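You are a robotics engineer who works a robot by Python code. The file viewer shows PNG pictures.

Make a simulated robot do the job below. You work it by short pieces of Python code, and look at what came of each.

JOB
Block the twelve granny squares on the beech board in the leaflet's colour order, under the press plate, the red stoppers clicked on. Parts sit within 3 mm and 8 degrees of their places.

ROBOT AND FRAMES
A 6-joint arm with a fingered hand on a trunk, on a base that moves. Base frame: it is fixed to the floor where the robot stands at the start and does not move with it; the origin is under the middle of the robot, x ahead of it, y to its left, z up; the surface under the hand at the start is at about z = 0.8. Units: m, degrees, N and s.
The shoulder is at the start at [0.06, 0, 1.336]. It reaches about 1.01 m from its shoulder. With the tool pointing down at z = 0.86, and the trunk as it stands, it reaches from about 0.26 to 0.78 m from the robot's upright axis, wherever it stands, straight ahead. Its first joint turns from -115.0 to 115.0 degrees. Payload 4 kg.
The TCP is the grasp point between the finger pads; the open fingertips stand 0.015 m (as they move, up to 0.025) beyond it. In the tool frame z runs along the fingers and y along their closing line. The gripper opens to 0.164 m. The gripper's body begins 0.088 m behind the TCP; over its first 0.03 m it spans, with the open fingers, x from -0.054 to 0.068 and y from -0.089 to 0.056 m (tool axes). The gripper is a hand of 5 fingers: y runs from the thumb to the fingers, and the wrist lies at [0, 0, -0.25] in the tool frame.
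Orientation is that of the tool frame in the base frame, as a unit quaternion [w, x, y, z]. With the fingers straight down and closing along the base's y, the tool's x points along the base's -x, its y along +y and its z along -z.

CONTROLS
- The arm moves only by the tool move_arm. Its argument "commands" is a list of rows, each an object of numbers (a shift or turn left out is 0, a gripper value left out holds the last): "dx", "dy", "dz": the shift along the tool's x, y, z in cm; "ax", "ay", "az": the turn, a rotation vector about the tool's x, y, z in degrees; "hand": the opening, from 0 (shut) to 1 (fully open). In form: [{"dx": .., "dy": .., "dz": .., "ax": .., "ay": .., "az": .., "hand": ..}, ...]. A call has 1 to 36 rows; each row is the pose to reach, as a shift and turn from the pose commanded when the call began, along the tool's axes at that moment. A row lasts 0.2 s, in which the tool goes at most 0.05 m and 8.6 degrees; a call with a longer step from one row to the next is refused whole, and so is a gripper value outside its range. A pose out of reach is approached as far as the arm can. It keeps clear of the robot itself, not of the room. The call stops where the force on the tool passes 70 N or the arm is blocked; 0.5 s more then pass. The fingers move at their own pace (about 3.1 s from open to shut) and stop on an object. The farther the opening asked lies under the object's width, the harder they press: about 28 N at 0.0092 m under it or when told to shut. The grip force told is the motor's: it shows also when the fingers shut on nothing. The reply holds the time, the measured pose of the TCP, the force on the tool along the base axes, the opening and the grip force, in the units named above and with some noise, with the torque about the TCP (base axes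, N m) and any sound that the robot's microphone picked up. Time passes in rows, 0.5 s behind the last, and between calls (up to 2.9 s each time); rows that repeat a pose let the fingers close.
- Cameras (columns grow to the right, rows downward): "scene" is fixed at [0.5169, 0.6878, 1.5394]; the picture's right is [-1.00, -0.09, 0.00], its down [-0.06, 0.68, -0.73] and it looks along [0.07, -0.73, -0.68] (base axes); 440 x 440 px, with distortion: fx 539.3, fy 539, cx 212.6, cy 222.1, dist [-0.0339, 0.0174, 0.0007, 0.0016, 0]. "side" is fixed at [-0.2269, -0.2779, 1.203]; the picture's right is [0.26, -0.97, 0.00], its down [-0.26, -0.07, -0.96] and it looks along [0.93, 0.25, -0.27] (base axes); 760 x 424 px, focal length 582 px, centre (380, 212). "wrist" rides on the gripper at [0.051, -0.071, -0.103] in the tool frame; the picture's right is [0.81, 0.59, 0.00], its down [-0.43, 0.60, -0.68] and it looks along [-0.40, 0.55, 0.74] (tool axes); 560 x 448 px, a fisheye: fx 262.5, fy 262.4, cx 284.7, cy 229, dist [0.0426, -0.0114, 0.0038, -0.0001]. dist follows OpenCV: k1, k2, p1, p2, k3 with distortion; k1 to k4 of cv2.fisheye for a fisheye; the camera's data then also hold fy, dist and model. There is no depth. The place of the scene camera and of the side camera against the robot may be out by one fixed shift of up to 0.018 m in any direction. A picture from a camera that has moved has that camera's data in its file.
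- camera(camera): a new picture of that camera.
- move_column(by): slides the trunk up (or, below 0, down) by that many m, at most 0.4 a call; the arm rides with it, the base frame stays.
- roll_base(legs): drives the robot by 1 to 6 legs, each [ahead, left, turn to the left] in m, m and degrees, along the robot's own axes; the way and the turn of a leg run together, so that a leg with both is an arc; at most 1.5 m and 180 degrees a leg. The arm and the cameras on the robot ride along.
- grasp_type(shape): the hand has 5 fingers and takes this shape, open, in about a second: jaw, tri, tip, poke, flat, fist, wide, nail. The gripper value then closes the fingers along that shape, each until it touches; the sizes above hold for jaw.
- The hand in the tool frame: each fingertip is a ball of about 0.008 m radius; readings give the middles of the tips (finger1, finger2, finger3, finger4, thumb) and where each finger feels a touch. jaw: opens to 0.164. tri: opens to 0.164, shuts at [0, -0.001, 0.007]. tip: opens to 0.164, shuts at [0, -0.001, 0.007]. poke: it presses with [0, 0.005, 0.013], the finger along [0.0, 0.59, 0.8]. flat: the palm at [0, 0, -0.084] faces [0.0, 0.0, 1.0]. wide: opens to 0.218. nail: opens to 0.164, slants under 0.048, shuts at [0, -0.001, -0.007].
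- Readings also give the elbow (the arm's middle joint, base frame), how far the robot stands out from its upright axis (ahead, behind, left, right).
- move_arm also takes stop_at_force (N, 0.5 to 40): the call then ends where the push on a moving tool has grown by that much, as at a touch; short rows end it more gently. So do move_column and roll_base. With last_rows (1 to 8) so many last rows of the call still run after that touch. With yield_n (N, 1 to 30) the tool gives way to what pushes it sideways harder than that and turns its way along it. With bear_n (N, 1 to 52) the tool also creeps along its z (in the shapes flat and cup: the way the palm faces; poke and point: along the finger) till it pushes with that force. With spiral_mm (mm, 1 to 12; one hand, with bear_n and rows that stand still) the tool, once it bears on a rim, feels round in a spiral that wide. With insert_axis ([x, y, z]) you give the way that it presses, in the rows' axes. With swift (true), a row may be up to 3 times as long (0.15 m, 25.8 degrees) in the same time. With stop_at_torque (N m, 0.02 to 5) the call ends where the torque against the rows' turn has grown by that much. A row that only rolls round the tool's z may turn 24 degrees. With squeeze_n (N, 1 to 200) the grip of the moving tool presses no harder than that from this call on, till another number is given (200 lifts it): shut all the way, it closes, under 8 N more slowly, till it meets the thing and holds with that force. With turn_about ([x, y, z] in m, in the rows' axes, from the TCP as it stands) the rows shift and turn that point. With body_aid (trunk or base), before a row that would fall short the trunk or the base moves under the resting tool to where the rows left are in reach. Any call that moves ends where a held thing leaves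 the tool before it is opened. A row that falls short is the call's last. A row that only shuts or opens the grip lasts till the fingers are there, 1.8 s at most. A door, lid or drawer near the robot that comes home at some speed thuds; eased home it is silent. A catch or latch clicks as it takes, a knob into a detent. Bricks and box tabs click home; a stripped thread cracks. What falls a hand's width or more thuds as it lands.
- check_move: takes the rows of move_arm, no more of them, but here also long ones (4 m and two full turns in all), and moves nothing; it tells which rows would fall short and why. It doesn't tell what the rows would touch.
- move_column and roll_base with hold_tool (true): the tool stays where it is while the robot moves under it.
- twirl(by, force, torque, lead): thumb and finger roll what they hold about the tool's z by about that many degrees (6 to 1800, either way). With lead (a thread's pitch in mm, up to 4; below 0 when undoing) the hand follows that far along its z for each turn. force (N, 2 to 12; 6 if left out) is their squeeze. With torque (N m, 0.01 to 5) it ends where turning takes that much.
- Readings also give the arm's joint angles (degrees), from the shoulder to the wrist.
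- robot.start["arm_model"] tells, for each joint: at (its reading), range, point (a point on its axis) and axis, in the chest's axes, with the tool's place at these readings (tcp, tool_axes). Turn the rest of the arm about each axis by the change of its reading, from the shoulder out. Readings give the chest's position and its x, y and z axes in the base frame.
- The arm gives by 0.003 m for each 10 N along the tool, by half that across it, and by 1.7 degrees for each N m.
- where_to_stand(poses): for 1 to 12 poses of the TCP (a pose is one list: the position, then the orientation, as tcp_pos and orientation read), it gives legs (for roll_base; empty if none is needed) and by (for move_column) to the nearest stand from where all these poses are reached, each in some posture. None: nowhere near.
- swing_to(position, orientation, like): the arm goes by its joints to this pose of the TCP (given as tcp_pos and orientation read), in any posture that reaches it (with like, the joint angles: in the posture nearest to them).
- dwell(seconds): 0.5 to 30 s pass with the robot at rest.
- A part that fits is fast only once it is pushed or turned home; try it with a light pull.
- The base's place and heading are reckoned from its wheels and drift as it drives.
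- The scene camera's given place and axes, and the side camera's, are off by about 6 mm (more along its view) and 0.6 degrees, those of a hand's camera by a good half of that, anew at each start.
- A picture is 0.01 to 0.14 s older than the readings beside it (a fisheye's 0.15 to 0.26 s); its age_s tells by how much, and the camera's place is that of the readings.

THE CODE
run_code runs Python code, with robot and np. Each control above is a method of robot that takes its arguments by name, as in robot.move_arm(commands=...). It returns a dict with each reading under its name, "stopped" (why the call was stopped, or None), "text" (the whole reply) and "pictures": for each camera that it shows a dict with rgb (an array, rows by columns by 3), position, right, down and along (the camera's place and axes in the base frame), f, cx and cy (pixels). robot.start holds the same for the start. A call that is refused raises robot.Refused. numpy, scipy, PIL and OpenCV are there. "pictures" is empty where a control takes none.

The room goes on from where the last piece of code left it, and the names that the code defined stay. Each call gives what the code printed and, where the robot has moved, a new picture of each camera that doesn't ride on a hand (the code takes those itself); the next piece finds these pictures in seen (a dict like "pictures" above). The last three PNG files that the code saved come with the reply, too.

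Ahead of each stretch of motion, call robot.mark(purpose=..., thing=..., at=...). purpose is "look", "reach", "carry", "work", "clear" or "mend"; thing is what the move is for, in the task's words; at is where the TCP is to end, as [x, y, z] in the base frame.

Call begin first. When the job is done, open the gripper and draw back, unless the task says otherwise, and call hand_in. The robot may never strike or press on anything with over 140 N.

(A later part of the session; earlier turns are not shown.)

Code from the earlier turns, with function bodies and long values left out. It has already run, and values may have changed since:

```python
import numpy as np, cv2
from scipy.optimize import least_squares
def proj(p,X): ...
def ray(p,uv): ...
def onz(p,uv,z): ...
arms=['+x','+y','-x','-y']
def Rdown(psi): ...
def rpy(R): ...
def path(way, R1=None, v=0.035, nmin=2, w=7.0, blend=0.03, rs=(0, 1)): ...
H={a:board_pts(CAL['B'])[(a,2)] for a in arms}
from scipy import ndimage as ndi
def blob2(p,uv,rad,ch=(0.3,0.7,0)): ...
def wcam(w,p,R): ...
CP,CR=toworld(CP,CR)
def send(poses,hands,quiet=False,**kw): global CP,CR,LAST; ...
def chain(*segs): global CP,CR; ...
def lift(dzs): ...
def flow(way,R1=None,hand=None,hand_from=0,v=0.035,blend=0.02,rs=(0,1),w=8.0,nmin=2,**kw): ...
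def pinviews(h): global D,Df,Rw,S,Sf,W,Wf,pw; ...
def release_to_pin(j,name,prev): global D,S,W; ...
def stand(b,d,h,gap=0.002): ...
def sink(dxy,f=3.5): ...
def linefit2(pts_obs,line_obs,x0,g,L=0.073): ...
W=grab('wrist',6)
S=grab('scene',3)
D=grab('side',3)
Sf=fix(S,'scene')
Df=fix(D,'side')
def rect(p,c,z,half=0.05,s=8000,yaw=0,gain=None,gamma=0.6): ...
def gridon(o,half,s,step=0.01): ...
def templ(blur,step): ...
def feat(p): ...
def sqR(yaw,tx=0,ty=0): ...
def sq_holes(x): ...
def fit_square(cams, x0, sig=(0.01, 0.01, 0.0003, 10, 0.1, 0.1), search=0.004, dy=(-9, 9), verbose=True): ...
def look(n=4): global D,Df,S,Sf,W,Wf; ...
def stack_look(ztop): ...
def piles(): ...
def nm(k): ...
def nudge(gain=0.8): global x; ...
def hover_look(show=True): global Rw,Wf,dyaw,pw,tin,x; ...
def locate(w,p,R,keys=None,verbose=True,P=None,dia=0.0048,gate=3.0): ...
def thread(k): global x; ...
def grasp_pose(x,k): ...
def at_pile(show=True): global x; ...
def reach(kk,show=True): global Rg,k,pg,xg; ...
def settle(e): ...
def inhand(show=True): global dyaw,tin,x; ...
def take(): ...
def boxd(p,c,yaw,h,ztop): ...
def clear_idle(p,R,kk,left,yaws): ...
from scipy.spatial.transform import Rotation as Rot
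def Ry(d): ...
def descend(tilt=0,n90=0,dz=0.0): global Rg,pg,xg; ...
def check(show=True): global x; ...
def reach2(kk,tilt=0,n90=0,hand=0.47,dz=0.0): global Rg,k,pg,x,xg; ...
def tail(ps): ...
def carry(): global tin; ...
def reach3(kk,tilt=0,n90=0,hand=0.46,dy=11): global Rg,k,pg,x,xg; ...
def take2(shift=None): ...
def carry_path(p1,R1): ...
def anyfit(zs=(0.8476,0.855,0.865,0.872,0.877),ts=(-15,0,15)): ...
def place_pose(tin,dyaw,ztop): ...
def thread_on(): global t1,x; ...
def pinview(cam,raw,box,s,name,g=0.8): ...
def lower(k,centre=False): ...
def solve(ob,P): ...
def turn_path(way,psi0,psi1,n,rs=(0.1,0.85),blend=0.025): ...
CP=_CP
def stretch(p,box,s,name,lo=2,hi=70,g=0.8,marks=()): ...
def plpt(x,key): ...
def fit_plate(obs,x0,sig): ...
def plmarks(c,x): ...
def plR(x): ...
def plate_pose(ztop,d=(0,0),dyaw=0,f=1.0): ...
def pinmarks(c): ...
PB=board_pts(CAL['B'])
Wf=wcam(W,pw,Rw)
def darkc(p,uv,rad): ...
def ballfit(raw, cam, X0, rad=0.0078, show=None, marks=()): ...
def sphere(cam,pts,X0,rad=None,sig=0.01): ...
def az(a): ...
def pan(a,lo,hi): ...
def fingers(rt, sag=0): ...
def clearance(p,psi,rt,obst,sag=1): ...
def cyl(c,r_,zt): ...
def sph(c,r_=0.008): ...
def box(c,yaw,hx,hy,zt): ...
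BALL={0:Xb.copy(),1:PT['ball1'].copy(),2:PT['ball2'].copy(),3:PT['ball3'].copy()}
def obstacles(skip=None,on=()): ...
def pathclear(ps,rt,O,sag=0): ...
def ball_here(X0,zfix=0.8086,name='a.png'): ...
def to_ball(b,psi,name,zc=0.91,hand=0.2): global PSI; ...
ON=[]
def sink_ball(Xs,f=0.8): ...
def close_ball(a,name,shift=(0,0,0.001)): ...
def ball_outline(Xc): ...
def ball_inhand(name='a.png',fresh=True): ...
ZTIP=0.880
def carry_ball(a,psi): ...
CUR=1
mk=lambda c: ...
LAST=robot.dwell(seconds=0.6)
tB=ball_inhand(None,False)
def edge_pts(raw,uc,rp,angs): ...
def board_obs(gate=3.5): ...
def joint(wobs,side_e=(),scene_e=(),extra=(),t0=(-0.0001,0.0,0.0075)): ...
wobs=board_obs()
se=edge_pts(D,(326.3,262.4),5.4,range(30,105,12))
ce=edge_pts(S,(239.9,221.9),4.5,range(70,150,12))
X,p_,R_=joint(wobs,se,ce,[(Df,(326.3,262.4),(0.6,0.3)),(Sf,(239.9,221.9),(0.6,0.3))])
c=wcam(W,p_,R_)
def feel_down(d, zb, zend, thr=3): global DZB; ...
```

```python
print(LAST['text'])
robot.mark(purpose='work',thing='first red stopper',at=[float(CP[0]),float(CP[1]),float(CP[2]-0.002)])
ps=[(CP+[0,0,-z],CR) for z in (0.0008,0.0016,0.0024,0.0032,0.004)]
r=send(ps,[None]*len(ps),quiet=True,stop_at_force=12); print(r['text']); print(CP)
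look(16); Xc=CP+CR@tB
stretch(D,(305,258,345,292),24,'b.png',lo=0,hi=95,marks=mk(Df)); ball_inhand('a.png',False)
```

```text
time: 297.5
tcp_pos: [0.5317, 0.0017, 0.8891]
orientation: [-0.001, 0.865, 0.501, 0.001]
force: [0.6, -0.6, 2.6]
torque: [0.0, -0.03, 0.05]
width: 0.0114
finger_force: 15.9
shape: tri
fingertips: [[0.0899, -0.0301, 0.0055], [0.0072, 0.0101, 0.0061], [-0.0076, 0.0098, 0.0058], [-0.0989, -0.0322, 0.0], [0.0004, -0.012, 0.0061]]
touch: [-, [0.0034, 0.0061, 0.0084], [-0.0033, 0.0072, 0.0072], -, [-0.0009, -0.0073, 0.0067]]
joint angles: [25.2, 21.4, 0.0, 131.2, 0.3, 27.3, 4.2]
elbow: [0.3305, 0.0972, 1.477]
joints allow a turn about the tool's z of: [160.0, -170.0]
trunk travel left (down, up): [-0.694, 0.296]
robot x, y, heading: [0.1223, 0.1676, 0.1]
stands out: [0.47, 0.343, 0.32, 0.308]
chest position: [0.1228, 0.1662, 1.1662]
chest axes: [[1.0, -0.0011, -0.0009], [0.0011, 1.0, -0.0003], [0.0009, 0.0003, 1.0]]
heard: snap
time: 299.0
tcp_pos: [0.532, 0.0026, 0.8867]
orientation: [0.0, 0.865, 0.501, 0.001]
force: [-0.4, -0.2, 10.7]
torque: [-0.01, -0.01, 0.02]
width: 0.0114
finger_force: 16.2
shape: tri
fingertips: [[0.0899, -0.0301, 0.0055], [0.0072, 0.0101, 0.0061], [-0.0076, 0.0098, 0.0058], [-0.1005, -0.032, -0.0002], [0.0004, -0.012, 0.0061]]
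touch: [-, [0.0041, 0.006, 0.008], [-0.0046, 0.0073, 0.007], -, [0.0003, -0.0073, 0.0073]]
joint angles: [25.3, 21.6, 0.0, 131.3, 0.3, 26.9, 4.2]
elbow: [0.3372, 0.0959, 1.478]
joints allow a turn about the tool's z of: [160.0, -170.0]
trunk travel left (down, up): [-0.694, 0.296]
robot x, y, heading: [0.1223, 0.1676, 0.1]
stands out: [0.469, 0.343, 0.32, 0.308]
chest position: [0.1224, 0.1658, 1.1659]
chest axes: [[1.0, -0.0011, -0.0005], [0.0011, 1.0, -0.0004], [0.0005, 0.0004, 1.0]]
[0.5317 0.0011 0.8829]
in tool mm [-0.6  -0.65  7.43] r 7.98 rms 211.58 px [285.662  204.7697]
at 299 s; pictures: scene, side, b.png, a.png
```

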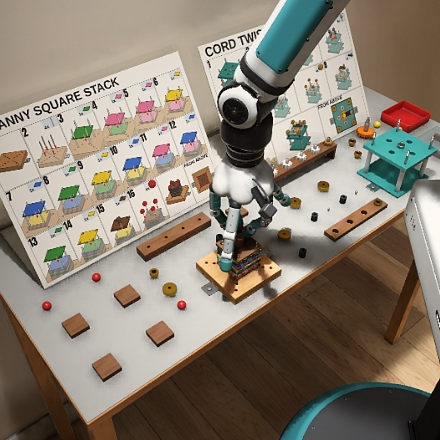

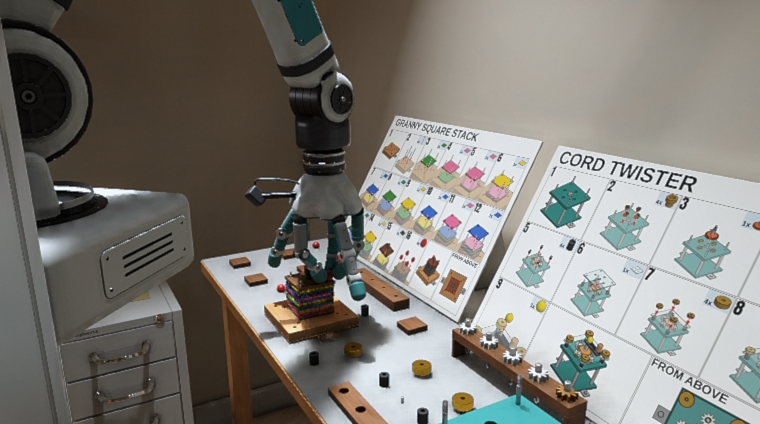

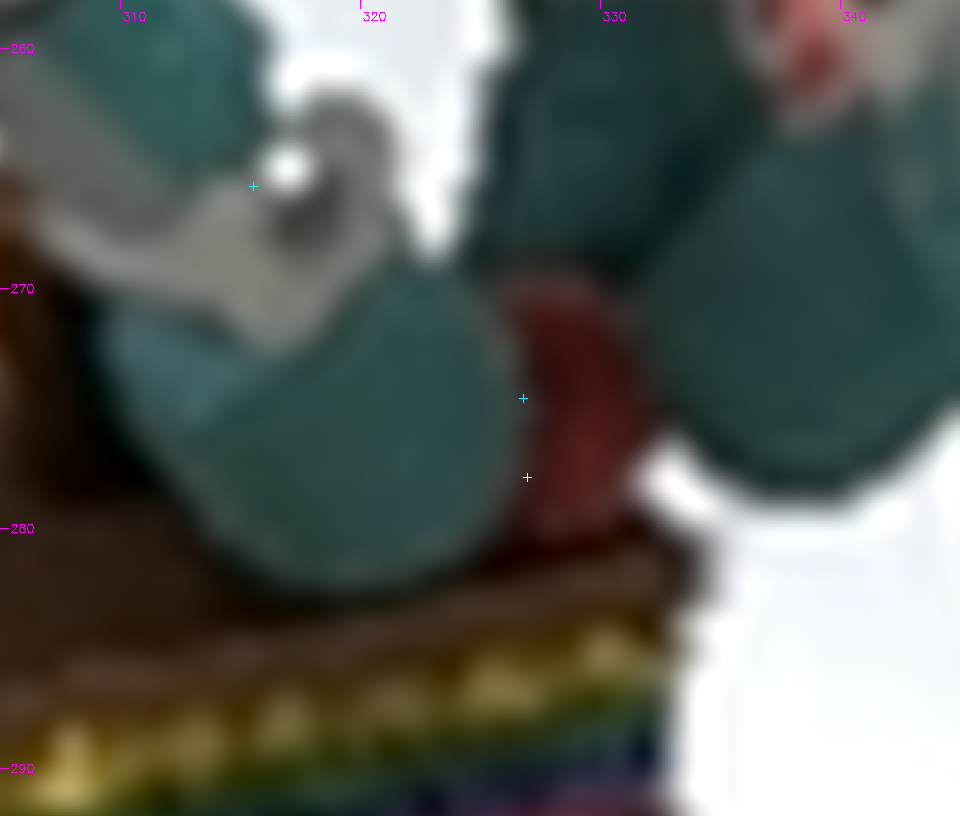

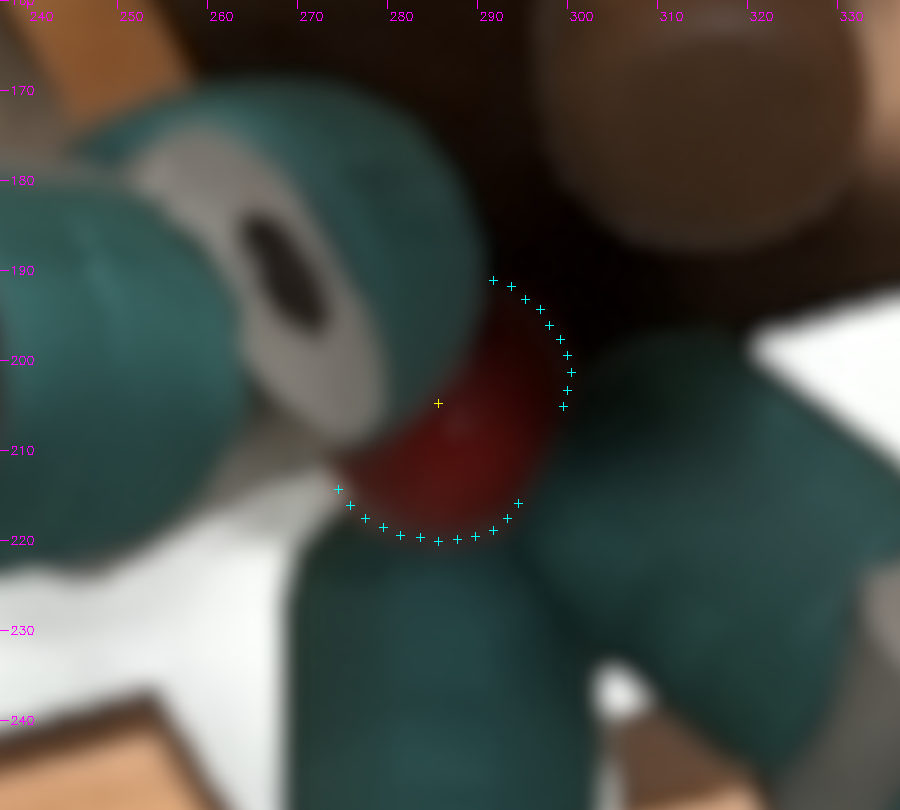

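```python
pN=np.array([CP[0]+0.0002,CP[1]+0.0004,0.8868])
r=send([(0.5*(CP+pN),CR),(pN,CR)],[None]*2,quiet=True); print('unloaded',r['force'],r['tcp_pos'])
r=send([(pN+[0,0,z],CR) for z in (0.001,0.002,0.003,0.0038)],[None]*4,quiet=True,stop_at_force=3); print(r['stopped'],r['force'],r['tcp_pos'],CP,[l for l in r['text'].split('\n') if 'heard' in l])
look(24); Xc=CP+CR@tB
stretch(D,(312,262,342,290),32,'b.png',lo=0,hi=90,g=0.6,marks=[(proj(Df,H['-y']+[0,0,0.0534])[0],(0,255,255))]); stretch(S,(226,216,256,244),32,'c.png',lo=0,hi=90,g=0.6); ball_inhand(None,False)
```

```text
unloaded [-0.1, 0.5, 0.7] [0.5333, 0.0015, 0.8869]
None [1.2, -0.1, 0.2] [0.5318, 0.0021, 0.892] [0.5319 0.0015 0.8906] []
in tool mm [-0.37 -0.79  8.34] r 7.95 rms 295.58 px [285.8436 203.3574]
at 301 s; pictures: scene, side, b.png, c.png
```

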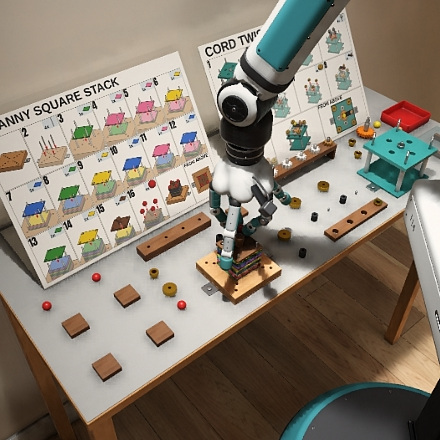

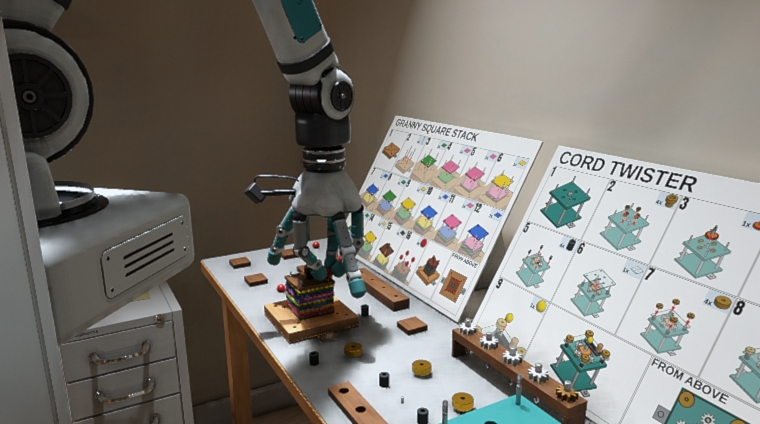

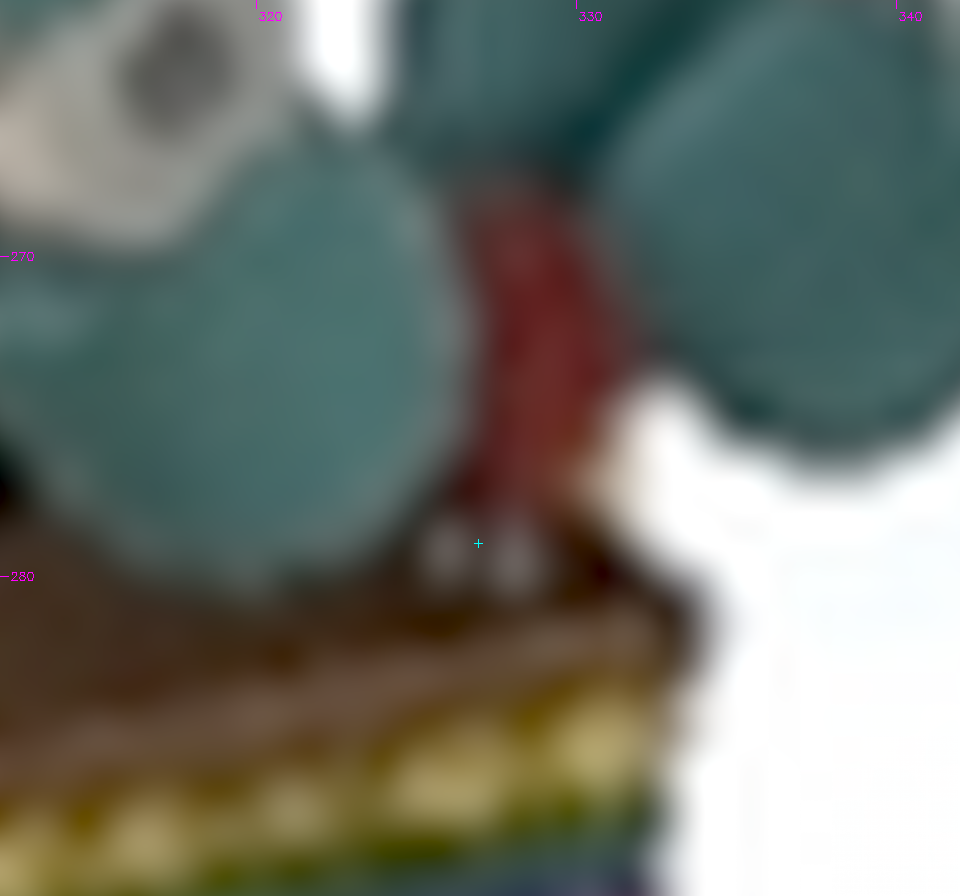

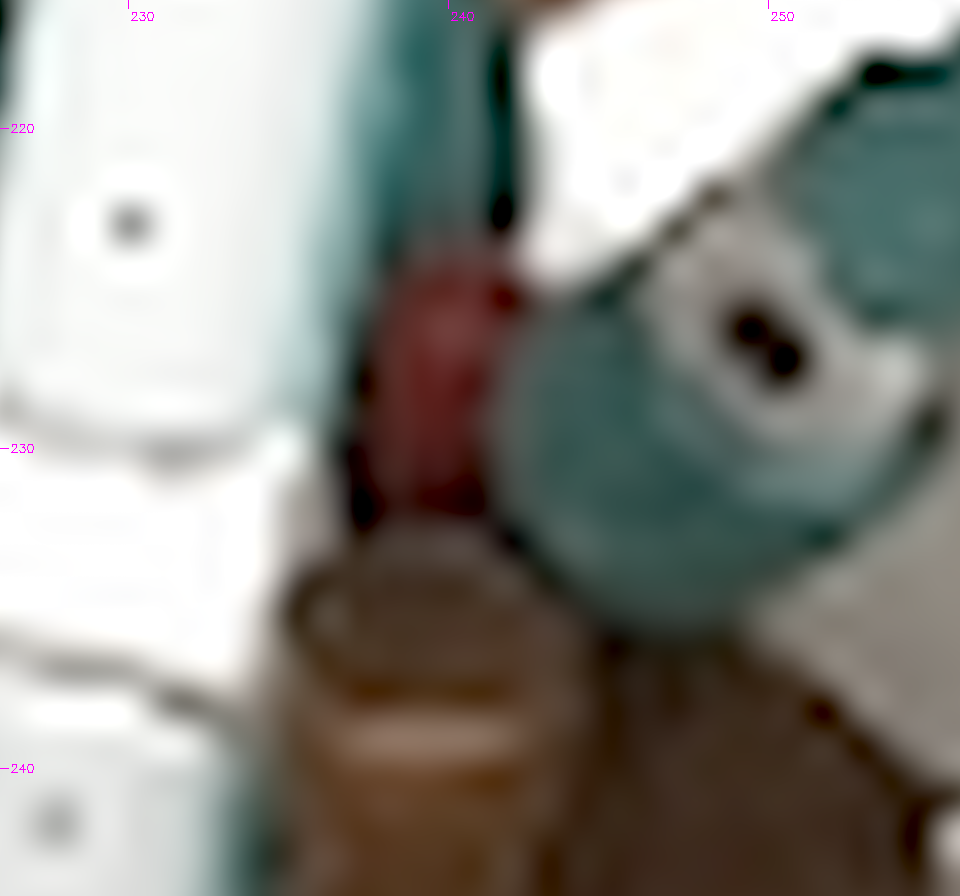

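```python
heard=lambda r:[l for l in r['text'].split('\n') if 'heard' in l]
r=send([(np.r_[pN[:2],z],CR) for z in (0.889,0.8875,0.8863,0.8853,0.8845)],[None]*5,quiet=True,stop_at_force=7); print(r['stopped'],r['force'],r['tcp_pos'],CP,heard(r))
look(16)
stretch(D,(312,262,342,290),32,'b.png',lo=0,hi=90,g=0.6,marks=[(proj(Df,H['-y']+[0,0,0.0534])[0],(0,255,255))])
```

```text
stopped in row 5: the force on the tool changed by as much as was asked; the commanded pose now lies on the row's line, as far along as the tool got [0.3, 0.8, 2.1] [0.5323, 0.0019, 0.8878] [0.5319 0.0014 0.8873] []
at 303 s; pictures: scene, side, b.png
```

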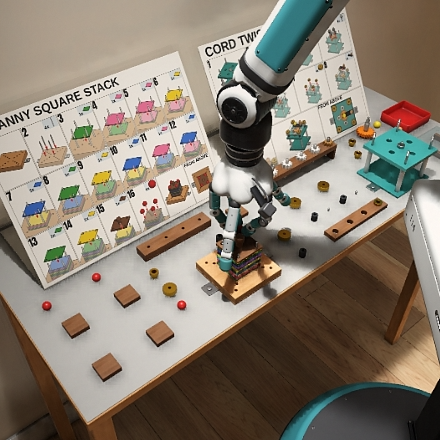

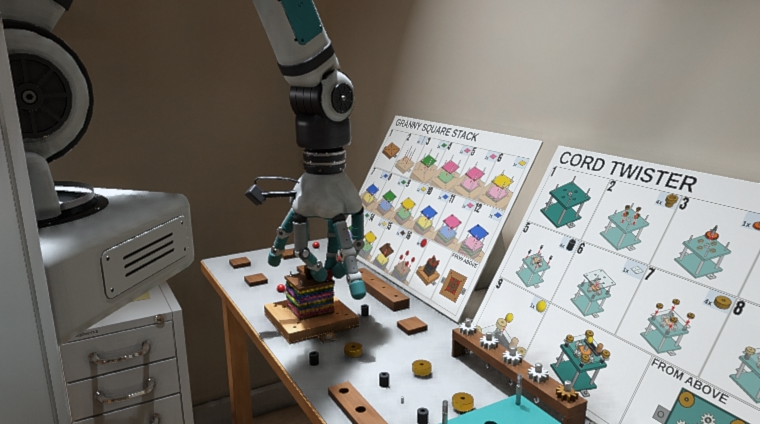

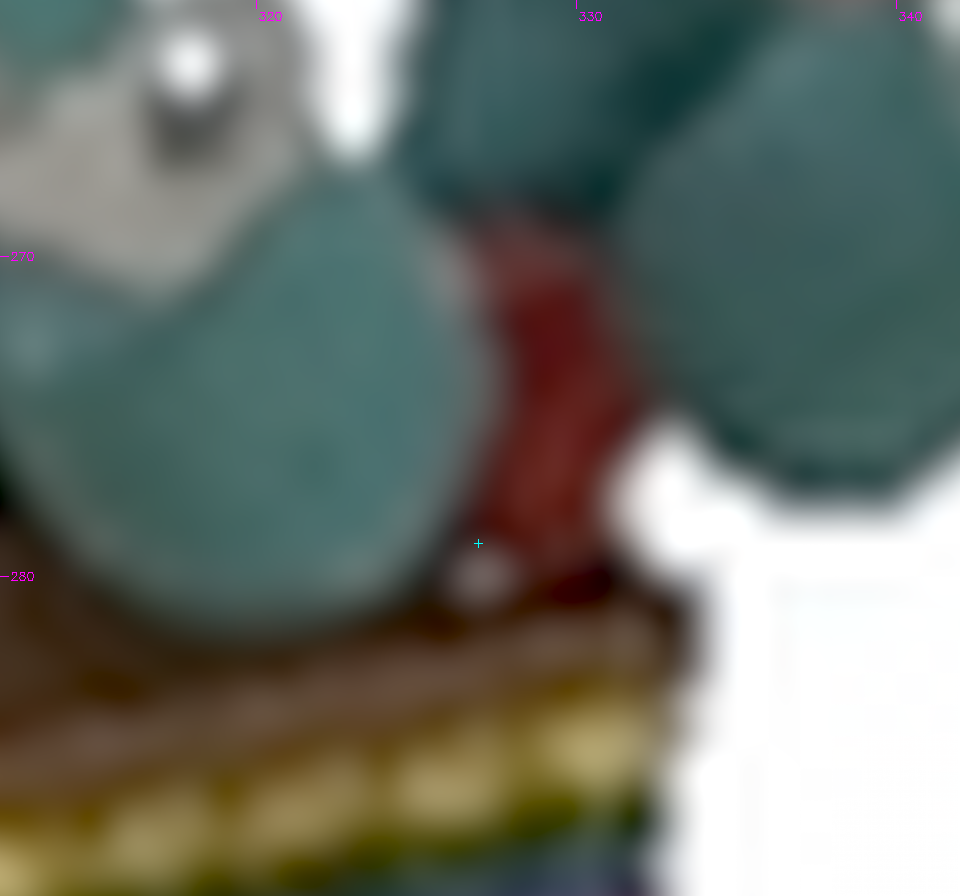

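```python
def release_ball(a,name):
    robot.mark(purpose='clear',thing=name,at=[float(CP[0]),float(CP[1]),0.92])
    r=send([(CP+[0,0,0.0004],CR)],[0.128],quiet=True); ON.append(a); BALL.pop(CUR); print('open',r['force'],r['finger_force'],heard(r))
release_ball('-y','first red stopper')
def to_ball(b,psi,name,zc=0.922):
    X=BALL[b]; R=Rdown(psi); ph=np.r_[X[:2],0.841]; d=ph[:2]-CP[:2]; p0=CP.copy()
    first=[(p0+[0,0,z],CR) for z in (0.004,0.012)]
    globals()['CP']=p0+[0,0,0.012]
    ps=first+tail(path([[*p0[:2],zc+0.004],[*(p0[:2]+0.7*d),zc-0.005],[*ph[:2],0.885],ph],R,v=0.032,blend=0.02,rs=(0.12,0.75) if abs(psi-rpy(CR)[2])>20 else (0,1)))
    globals()['CP']=p0
    print(len(ps),pathclear(ps[3:],0.022,obstacles(b,ON)))
    robot.mark(purpose='reach',thing=name,at=[float(X[0]),float(X[1]),0.816])
    return ps
CUR=3; ps=to_ball(3,-135,'second red stopper')
r=send(ps,[0.128]*6+[0.2]*(len(ps)-6),quiet=True); print(r['force'],r['stopped'])
Xs=ball_here(BALL[3])
pinview(Df,D,(275,250,345,322),13,'b.png'); pinview(Sf,S,(208,212,270,275),15,'c.png')
```

```text
open [0.2, -0.7, -0.6] 0.2 []
24 {'knob': 14.7, 'on-y': 16.7}
[-0.2, 0.6, 0.5] None
ball [0.8521 0.1444 0.8086 0.0074] 58 rms mm 124.00 in tool mm [-0.6 -2.1 32.4] reading-cmd [ 0.1  0.4 -0.4]
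at 309 s; pictures: scene, side, a.png, b.png, c.png
```

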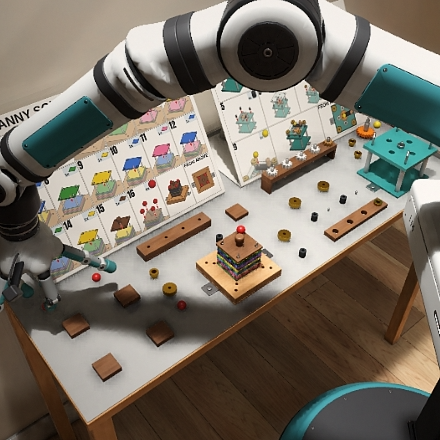

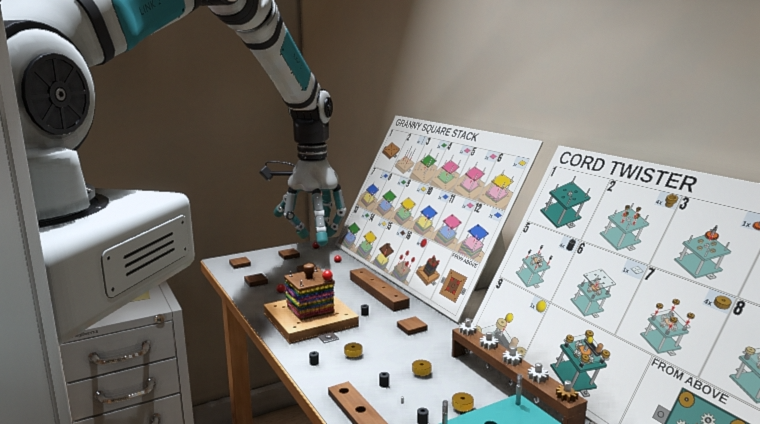

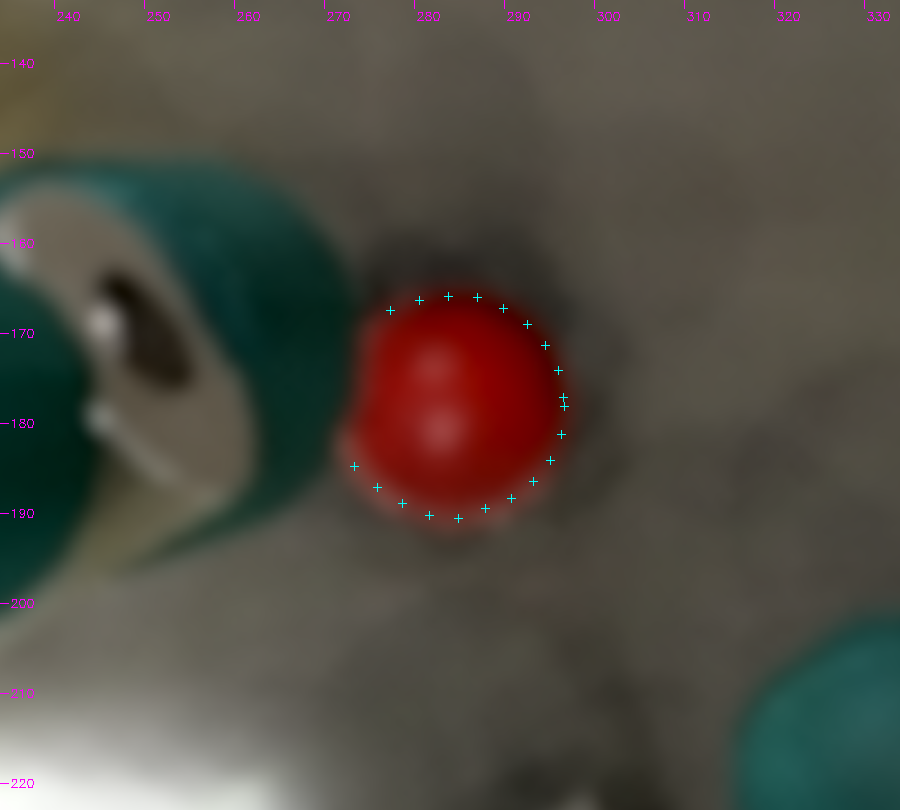

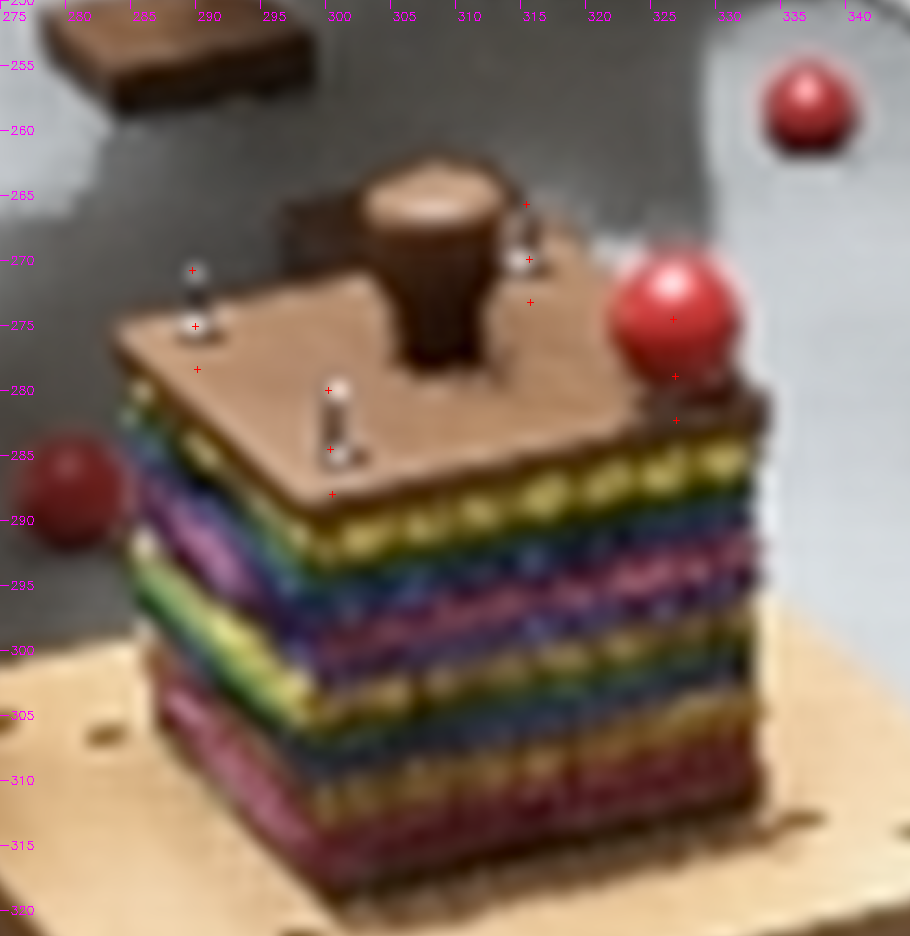

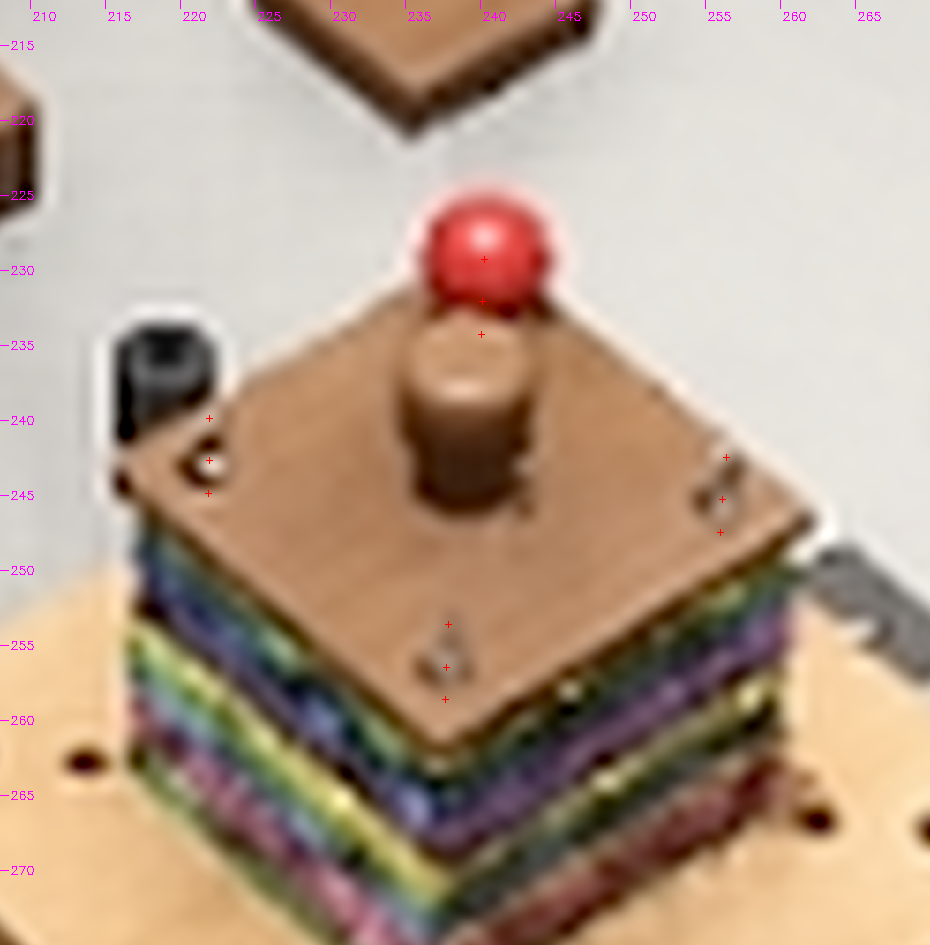

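```python
def sink_ball(Xs,f=0.9,zend=0.8162):
    p=CP.copy(); p[:2]+=f*(Xs[:2]-(CP+CR@np.array([-0.0001,0.0,0]))[:2])
    ps=[(np.r_[p[:2],z],CR) for z in (0.836,0.829,0.823,0.819,zend+0.0007,zend)]
    r=send(ps,[0.165]*len(ps),quiet=True); print(r['force'],r['stopped'],r.get('touch'))
    return ball_here(np.r_[CP[:2],0.8086])
Xs=sink_ball(Xs)
```

```text
[-0.1, -0.3, 0.5] None None
ball [0.851  0.1441 0.8086 0.0079] 57 rms mm 186.00 in tool mm [-1.2 -0.8  7.6] reading-cmd [1.1 1.9 1.7]
at 311 s; pictures: scene, side, a.png
```

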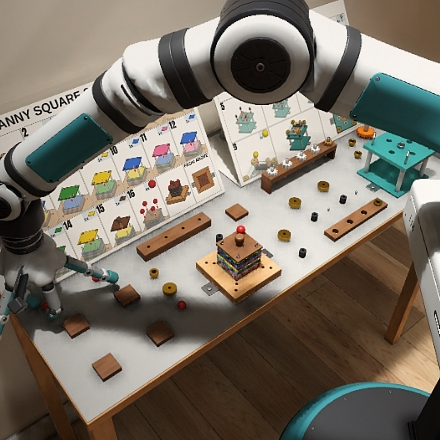

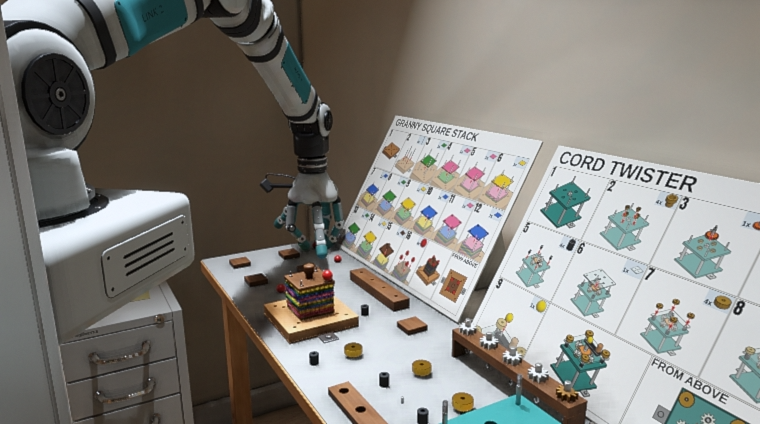

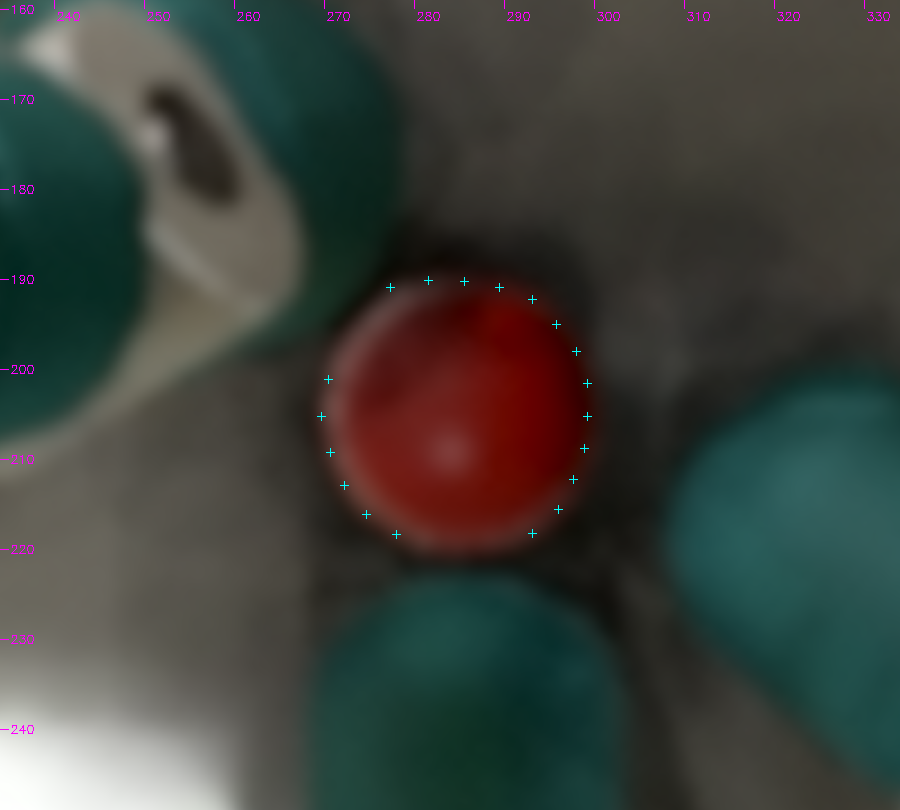

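```python
rr=[robot.dwell(seconds=0.5) for i in range(2)]; LAST=rr[-1]; print([np.round((np.array(q['tcp_pos'])-CP)*1000,1) for q in rr])
Xs=ball_here(np.r_[CP[:2],0.8086]); print(proj(Wf,Xs)[0])
c=robot.camera(camera='wrist'); print(c.keys()); pc=c['pictures']['wrist']; print(np.array(pc['position'])-(CP+CR@np.array([0.051,-0.071,-0.103])))
```

```text
[array([0.9, 2. , 1.6]), array([0.9, 2. , 1.6])]
ball [0.8512 0.1438 0.8086 0.0079] 59 rms mm 196.34 in tool mm [-1.2 -0.4  7.6] reading-cmd [0.9 2.  1.6]
[285.0324 205.362 ]
dict_keys(['stopped', 'text', 'taken', 'pictures'])
[0.0017 0.0018 0.0002]
at 312 s; pictures: scene, side, a.png
```

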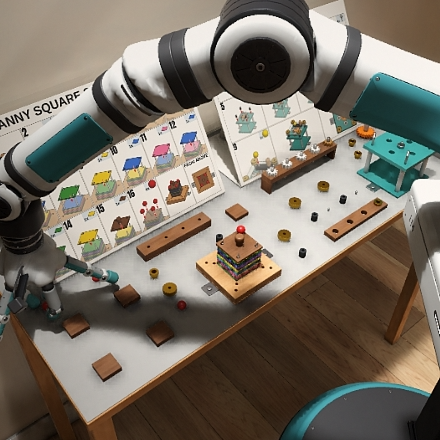

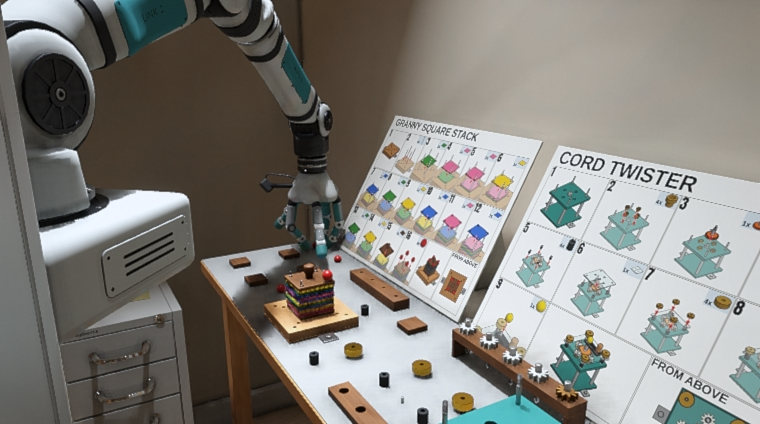

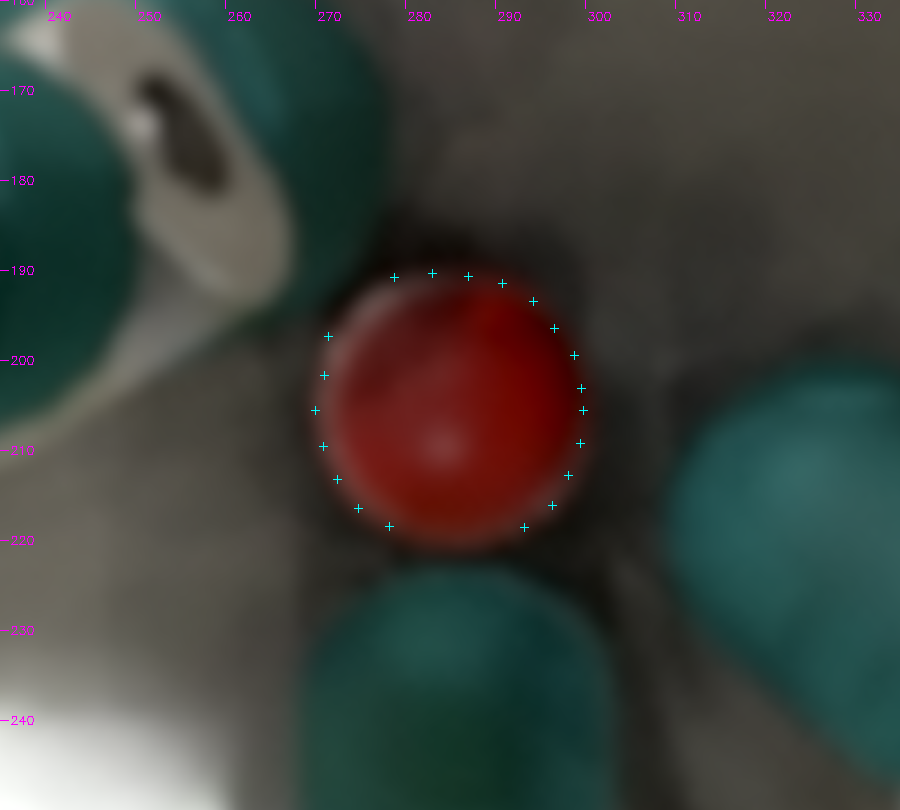

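```python
def close_ball(a,name,shift):
    robot.mark(purpose='carry',thing=name+' onto its pin',at=[float(H[a][0]),float(H[a][1]),0.888])
    p=CP+CR@np.array(shift)
    r=send([(p,CR),(p,CR),(p,CR),(p,CR)],[0.165,0.14,0.03,0.03],squeeze_n=7,quiet=True); print(r['force'],r['finger_force'],r['width'],r.get('touch'),np.round((np.array(r['tcp_pos'])-CP)*1000,1))
    return r
r=close_ball('+x','second red stopper',(-0.0012,0.0006,0.0011)); tB=ball_inhand()
```

```text
[-0.1, 1.0, 0.5] 7.0 0.0225 [None, [0.0032, 0.0064, 0.0061], [-0.0051, 0.0065, 0.0067], None, [-0.0007, -0.0067, 0.0052]] [0.3 2.1 0.4]
in tool mm [-0.98 -0.54  6.51] r 7.73 rms 92.27 px [285.1971 206.2951]
at 314 s; pictures: scene, side, a.png
```

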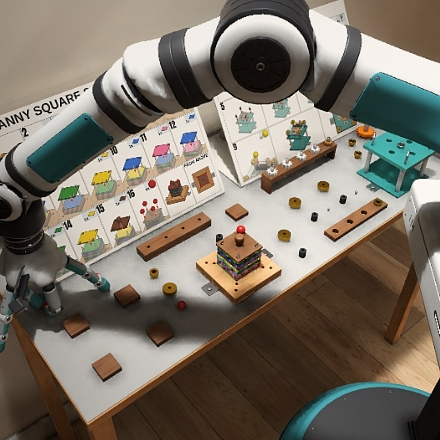

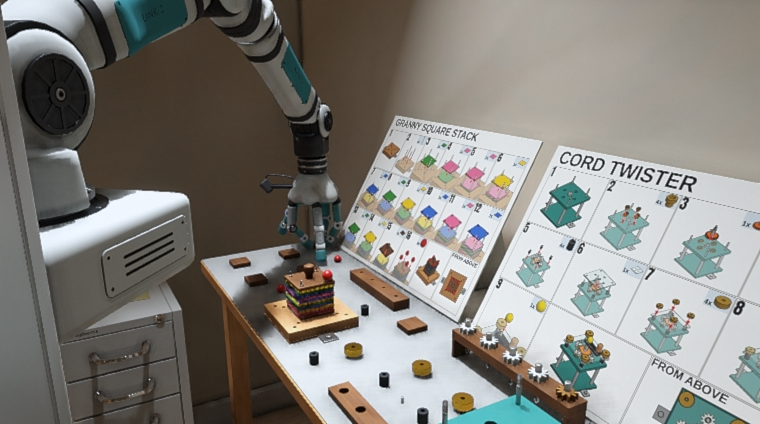

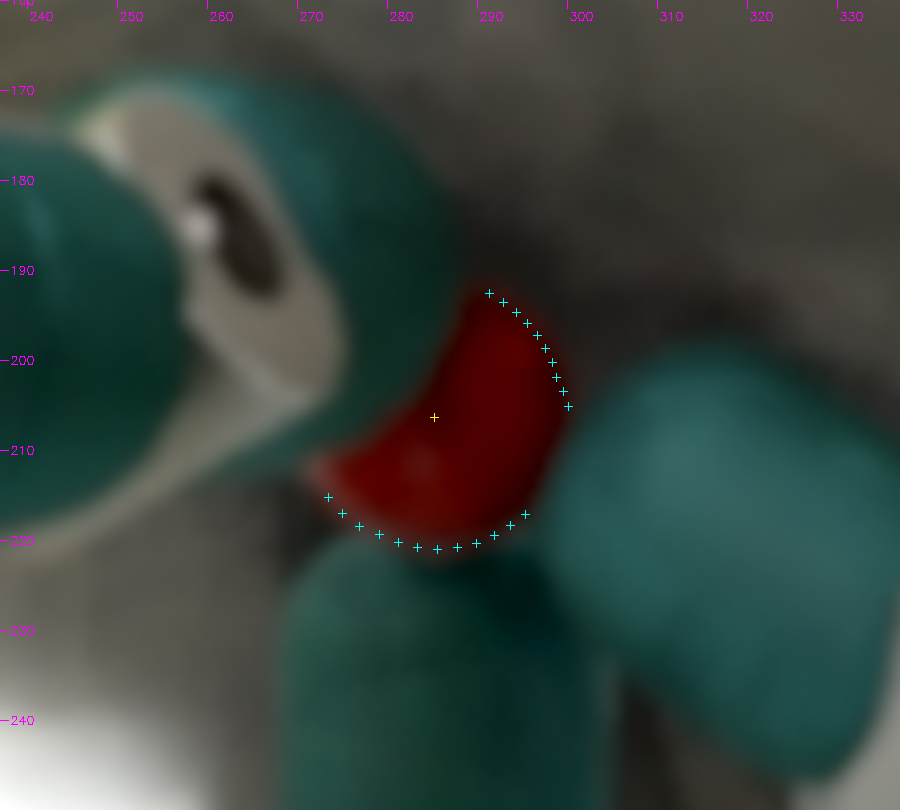

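```python
print(LAST['text']); r=robot.dwell(seconds=0.5); print(r['width'],r['finger_force'],r['fingertips'],r.get('touch'),r['force'])
```

```text
time: 314.1
tcp_pos: [0.8522, 0.1452, 0.8155]
orientation: [0.002, 0.923, 0.384, 0.001]
force: [-0.1, 1.0, 0.5]
mean force: [0.04, -0.07, 0.25]
torque: [0.0, 0.01, 0.0]
width: 0.0225
finger_force: 7.0
shape: tri
fingertips: [[0.0999, -0.0316, 0.0003], [0.0085, 0.0101, 0.004], [-0.0087, 0.0113, 0.0038], [-0.0919, -0.0303, 0.0037], [0.0002, -0.0135, 0.0032]]
touch: [-, [0.0032, 0.0064, 0.0061], [-0.0051, 0.0065, 0.0067], -, [-0.0007, -0.0067, 0.0052]]
joint angles: [1.7, 62.4, 0.0, 67.2, -0.1, 50.1, 43.1]
elbow: [0.5142, 0.154, 1.2948]
joints allow a turn about the tool's z of: [130.0, -210.0]
trunk travel left (down, up): [-0.694, 0.296]
robot x, y, heading: [0.1223, 0.1676, 0.1]
stands out: [0.791, 0.343, 0.32, 0.308]
chest position: [0.1256, 0.1671, 1.1653]
chest axes: [[1.0, -0.0011, -0.0024], [0.0011, 1.0, -0.0008], [0.0024, 0.0008, 1.0]]
0.0225 7.4 [[0.0954, -0.0313, 0.0025], [0.0085, 0.0101, 0.004], [-0.0087, 0.0113, 0.0038], [-0.0897, -0.0291, 0.0049], [0.0002, -0.0135, 0.0032]] [None, [0.0026, 0.0062, 0.0057], [-0.0052, 0.0054, 0.0075], None, [-0.0008, -0.0072, 0.0051]] [0.1, -0.2, 0.5]
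at 315 s; pictures: scene, side
```

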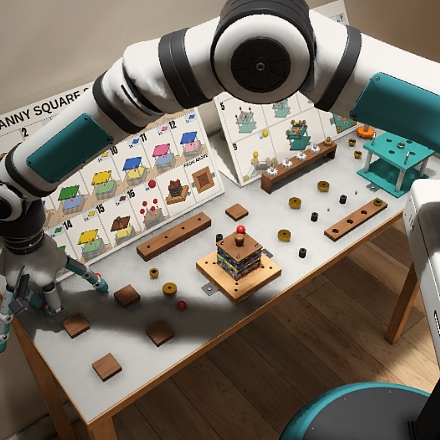

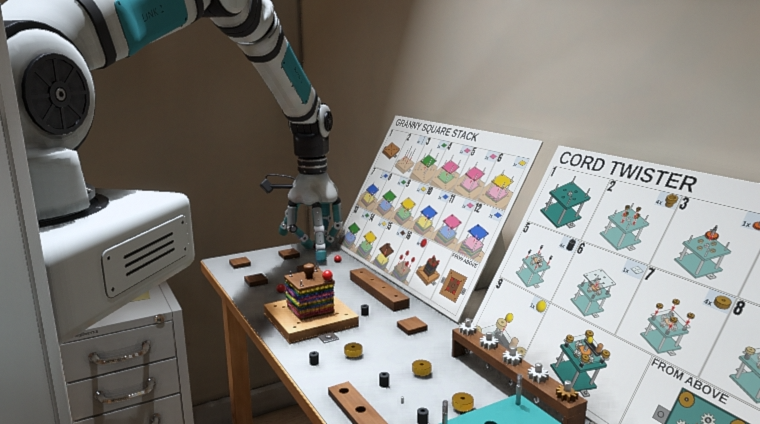

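```python
def carry_ball(a,psi,aim=(0,0)):
    R=Rdown(psi); ph=np.r_[H[a][:2]+aim,ZTIP+0.008+0.008]-R@tB
    p0=CP.copy(); d=ph[:2]-p0[:2]
    ps=[(p0+[0,0,0.001],CR)]+tail(path([[*p0[:2],0.868],[*(p0[:2]+0.35*d),0.924],[*ph[:2],0.926],ph],R,v=0.03,blend=0.02,rs=(0.22,0.8) if abs(psi-rpy(CR)[2])>25 else (0,1)))
    O=obstacles(CUR,ON); print(len(ps),pathclear(ps[3:],0.0145,O,1))
    return ps
def hover_ball(a):
    global LAST,tB,Xc
    LAST=robot.dwell(seconds=0.5); print('reading-cmd',np.round((np.array(LAST['tcp_pos'])-CP)*1000,1),LAST['width'],LAST['finger_force'],LAST['fingertips'])
    look(24); tB=ball_inhand(None,False); Xc=CP+CR@tB
    stretch(W,(180,30,400,250),4.5,'a.png',lo=0,hi=95,marks=mk(Wf)+[(proj(Wf,PB[k_])[0],(0,255,0)) for k_ in PB if k_[1]<2])
    u=proj(Df,Xc)[0].astype(int); stretch(D,(u[0]-16,u[1]-12,u[0]+16,u[1]+20),28,'b.png',lo=0,hi=95,g=0.7,marks=mk(Df))
    u=proj(Sf,Xc)[0].astype(int); stretch(S,(u[0]-15,u[1]-12,u[0]+15,u[1]+18),30,'c.png',lo=0,hi=95,g=0.7,marks=mk(Sf))
ps=carry_ball('+x',-155,(-0.0006,-0.0002))
r=send(ps,[0.02]*len(ps),squeeze_n=12,quiet=True); print(r['force'],r['finger_force'],r['width'],r['stopped'])
hover_ball('+x')
```

```text
23 {'stack': 16.3, 'knob': 11.9, 'on-y': 19.2}
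[-0.3, 0.3, 0.2] 12.2 0.0182 None
reading-cmd [0.6 1.1 0.2] 0.0182 12.5 [[0.0897, -0.0292, 0.005], [0.0069, 0.01, 0.0036], [-0.0065, 0.0096, 0.0038], [-0.0889, -0.0284, 0.0052], [0.0002, -0.0113, 0.0027]]
in tool mm [ 0.3  -1.49  6.43] r 7.56 rms 947.25 px [286.1135 204.0875]
at 320 s; pictures: scene, side, a.png, b.png, c.png
```

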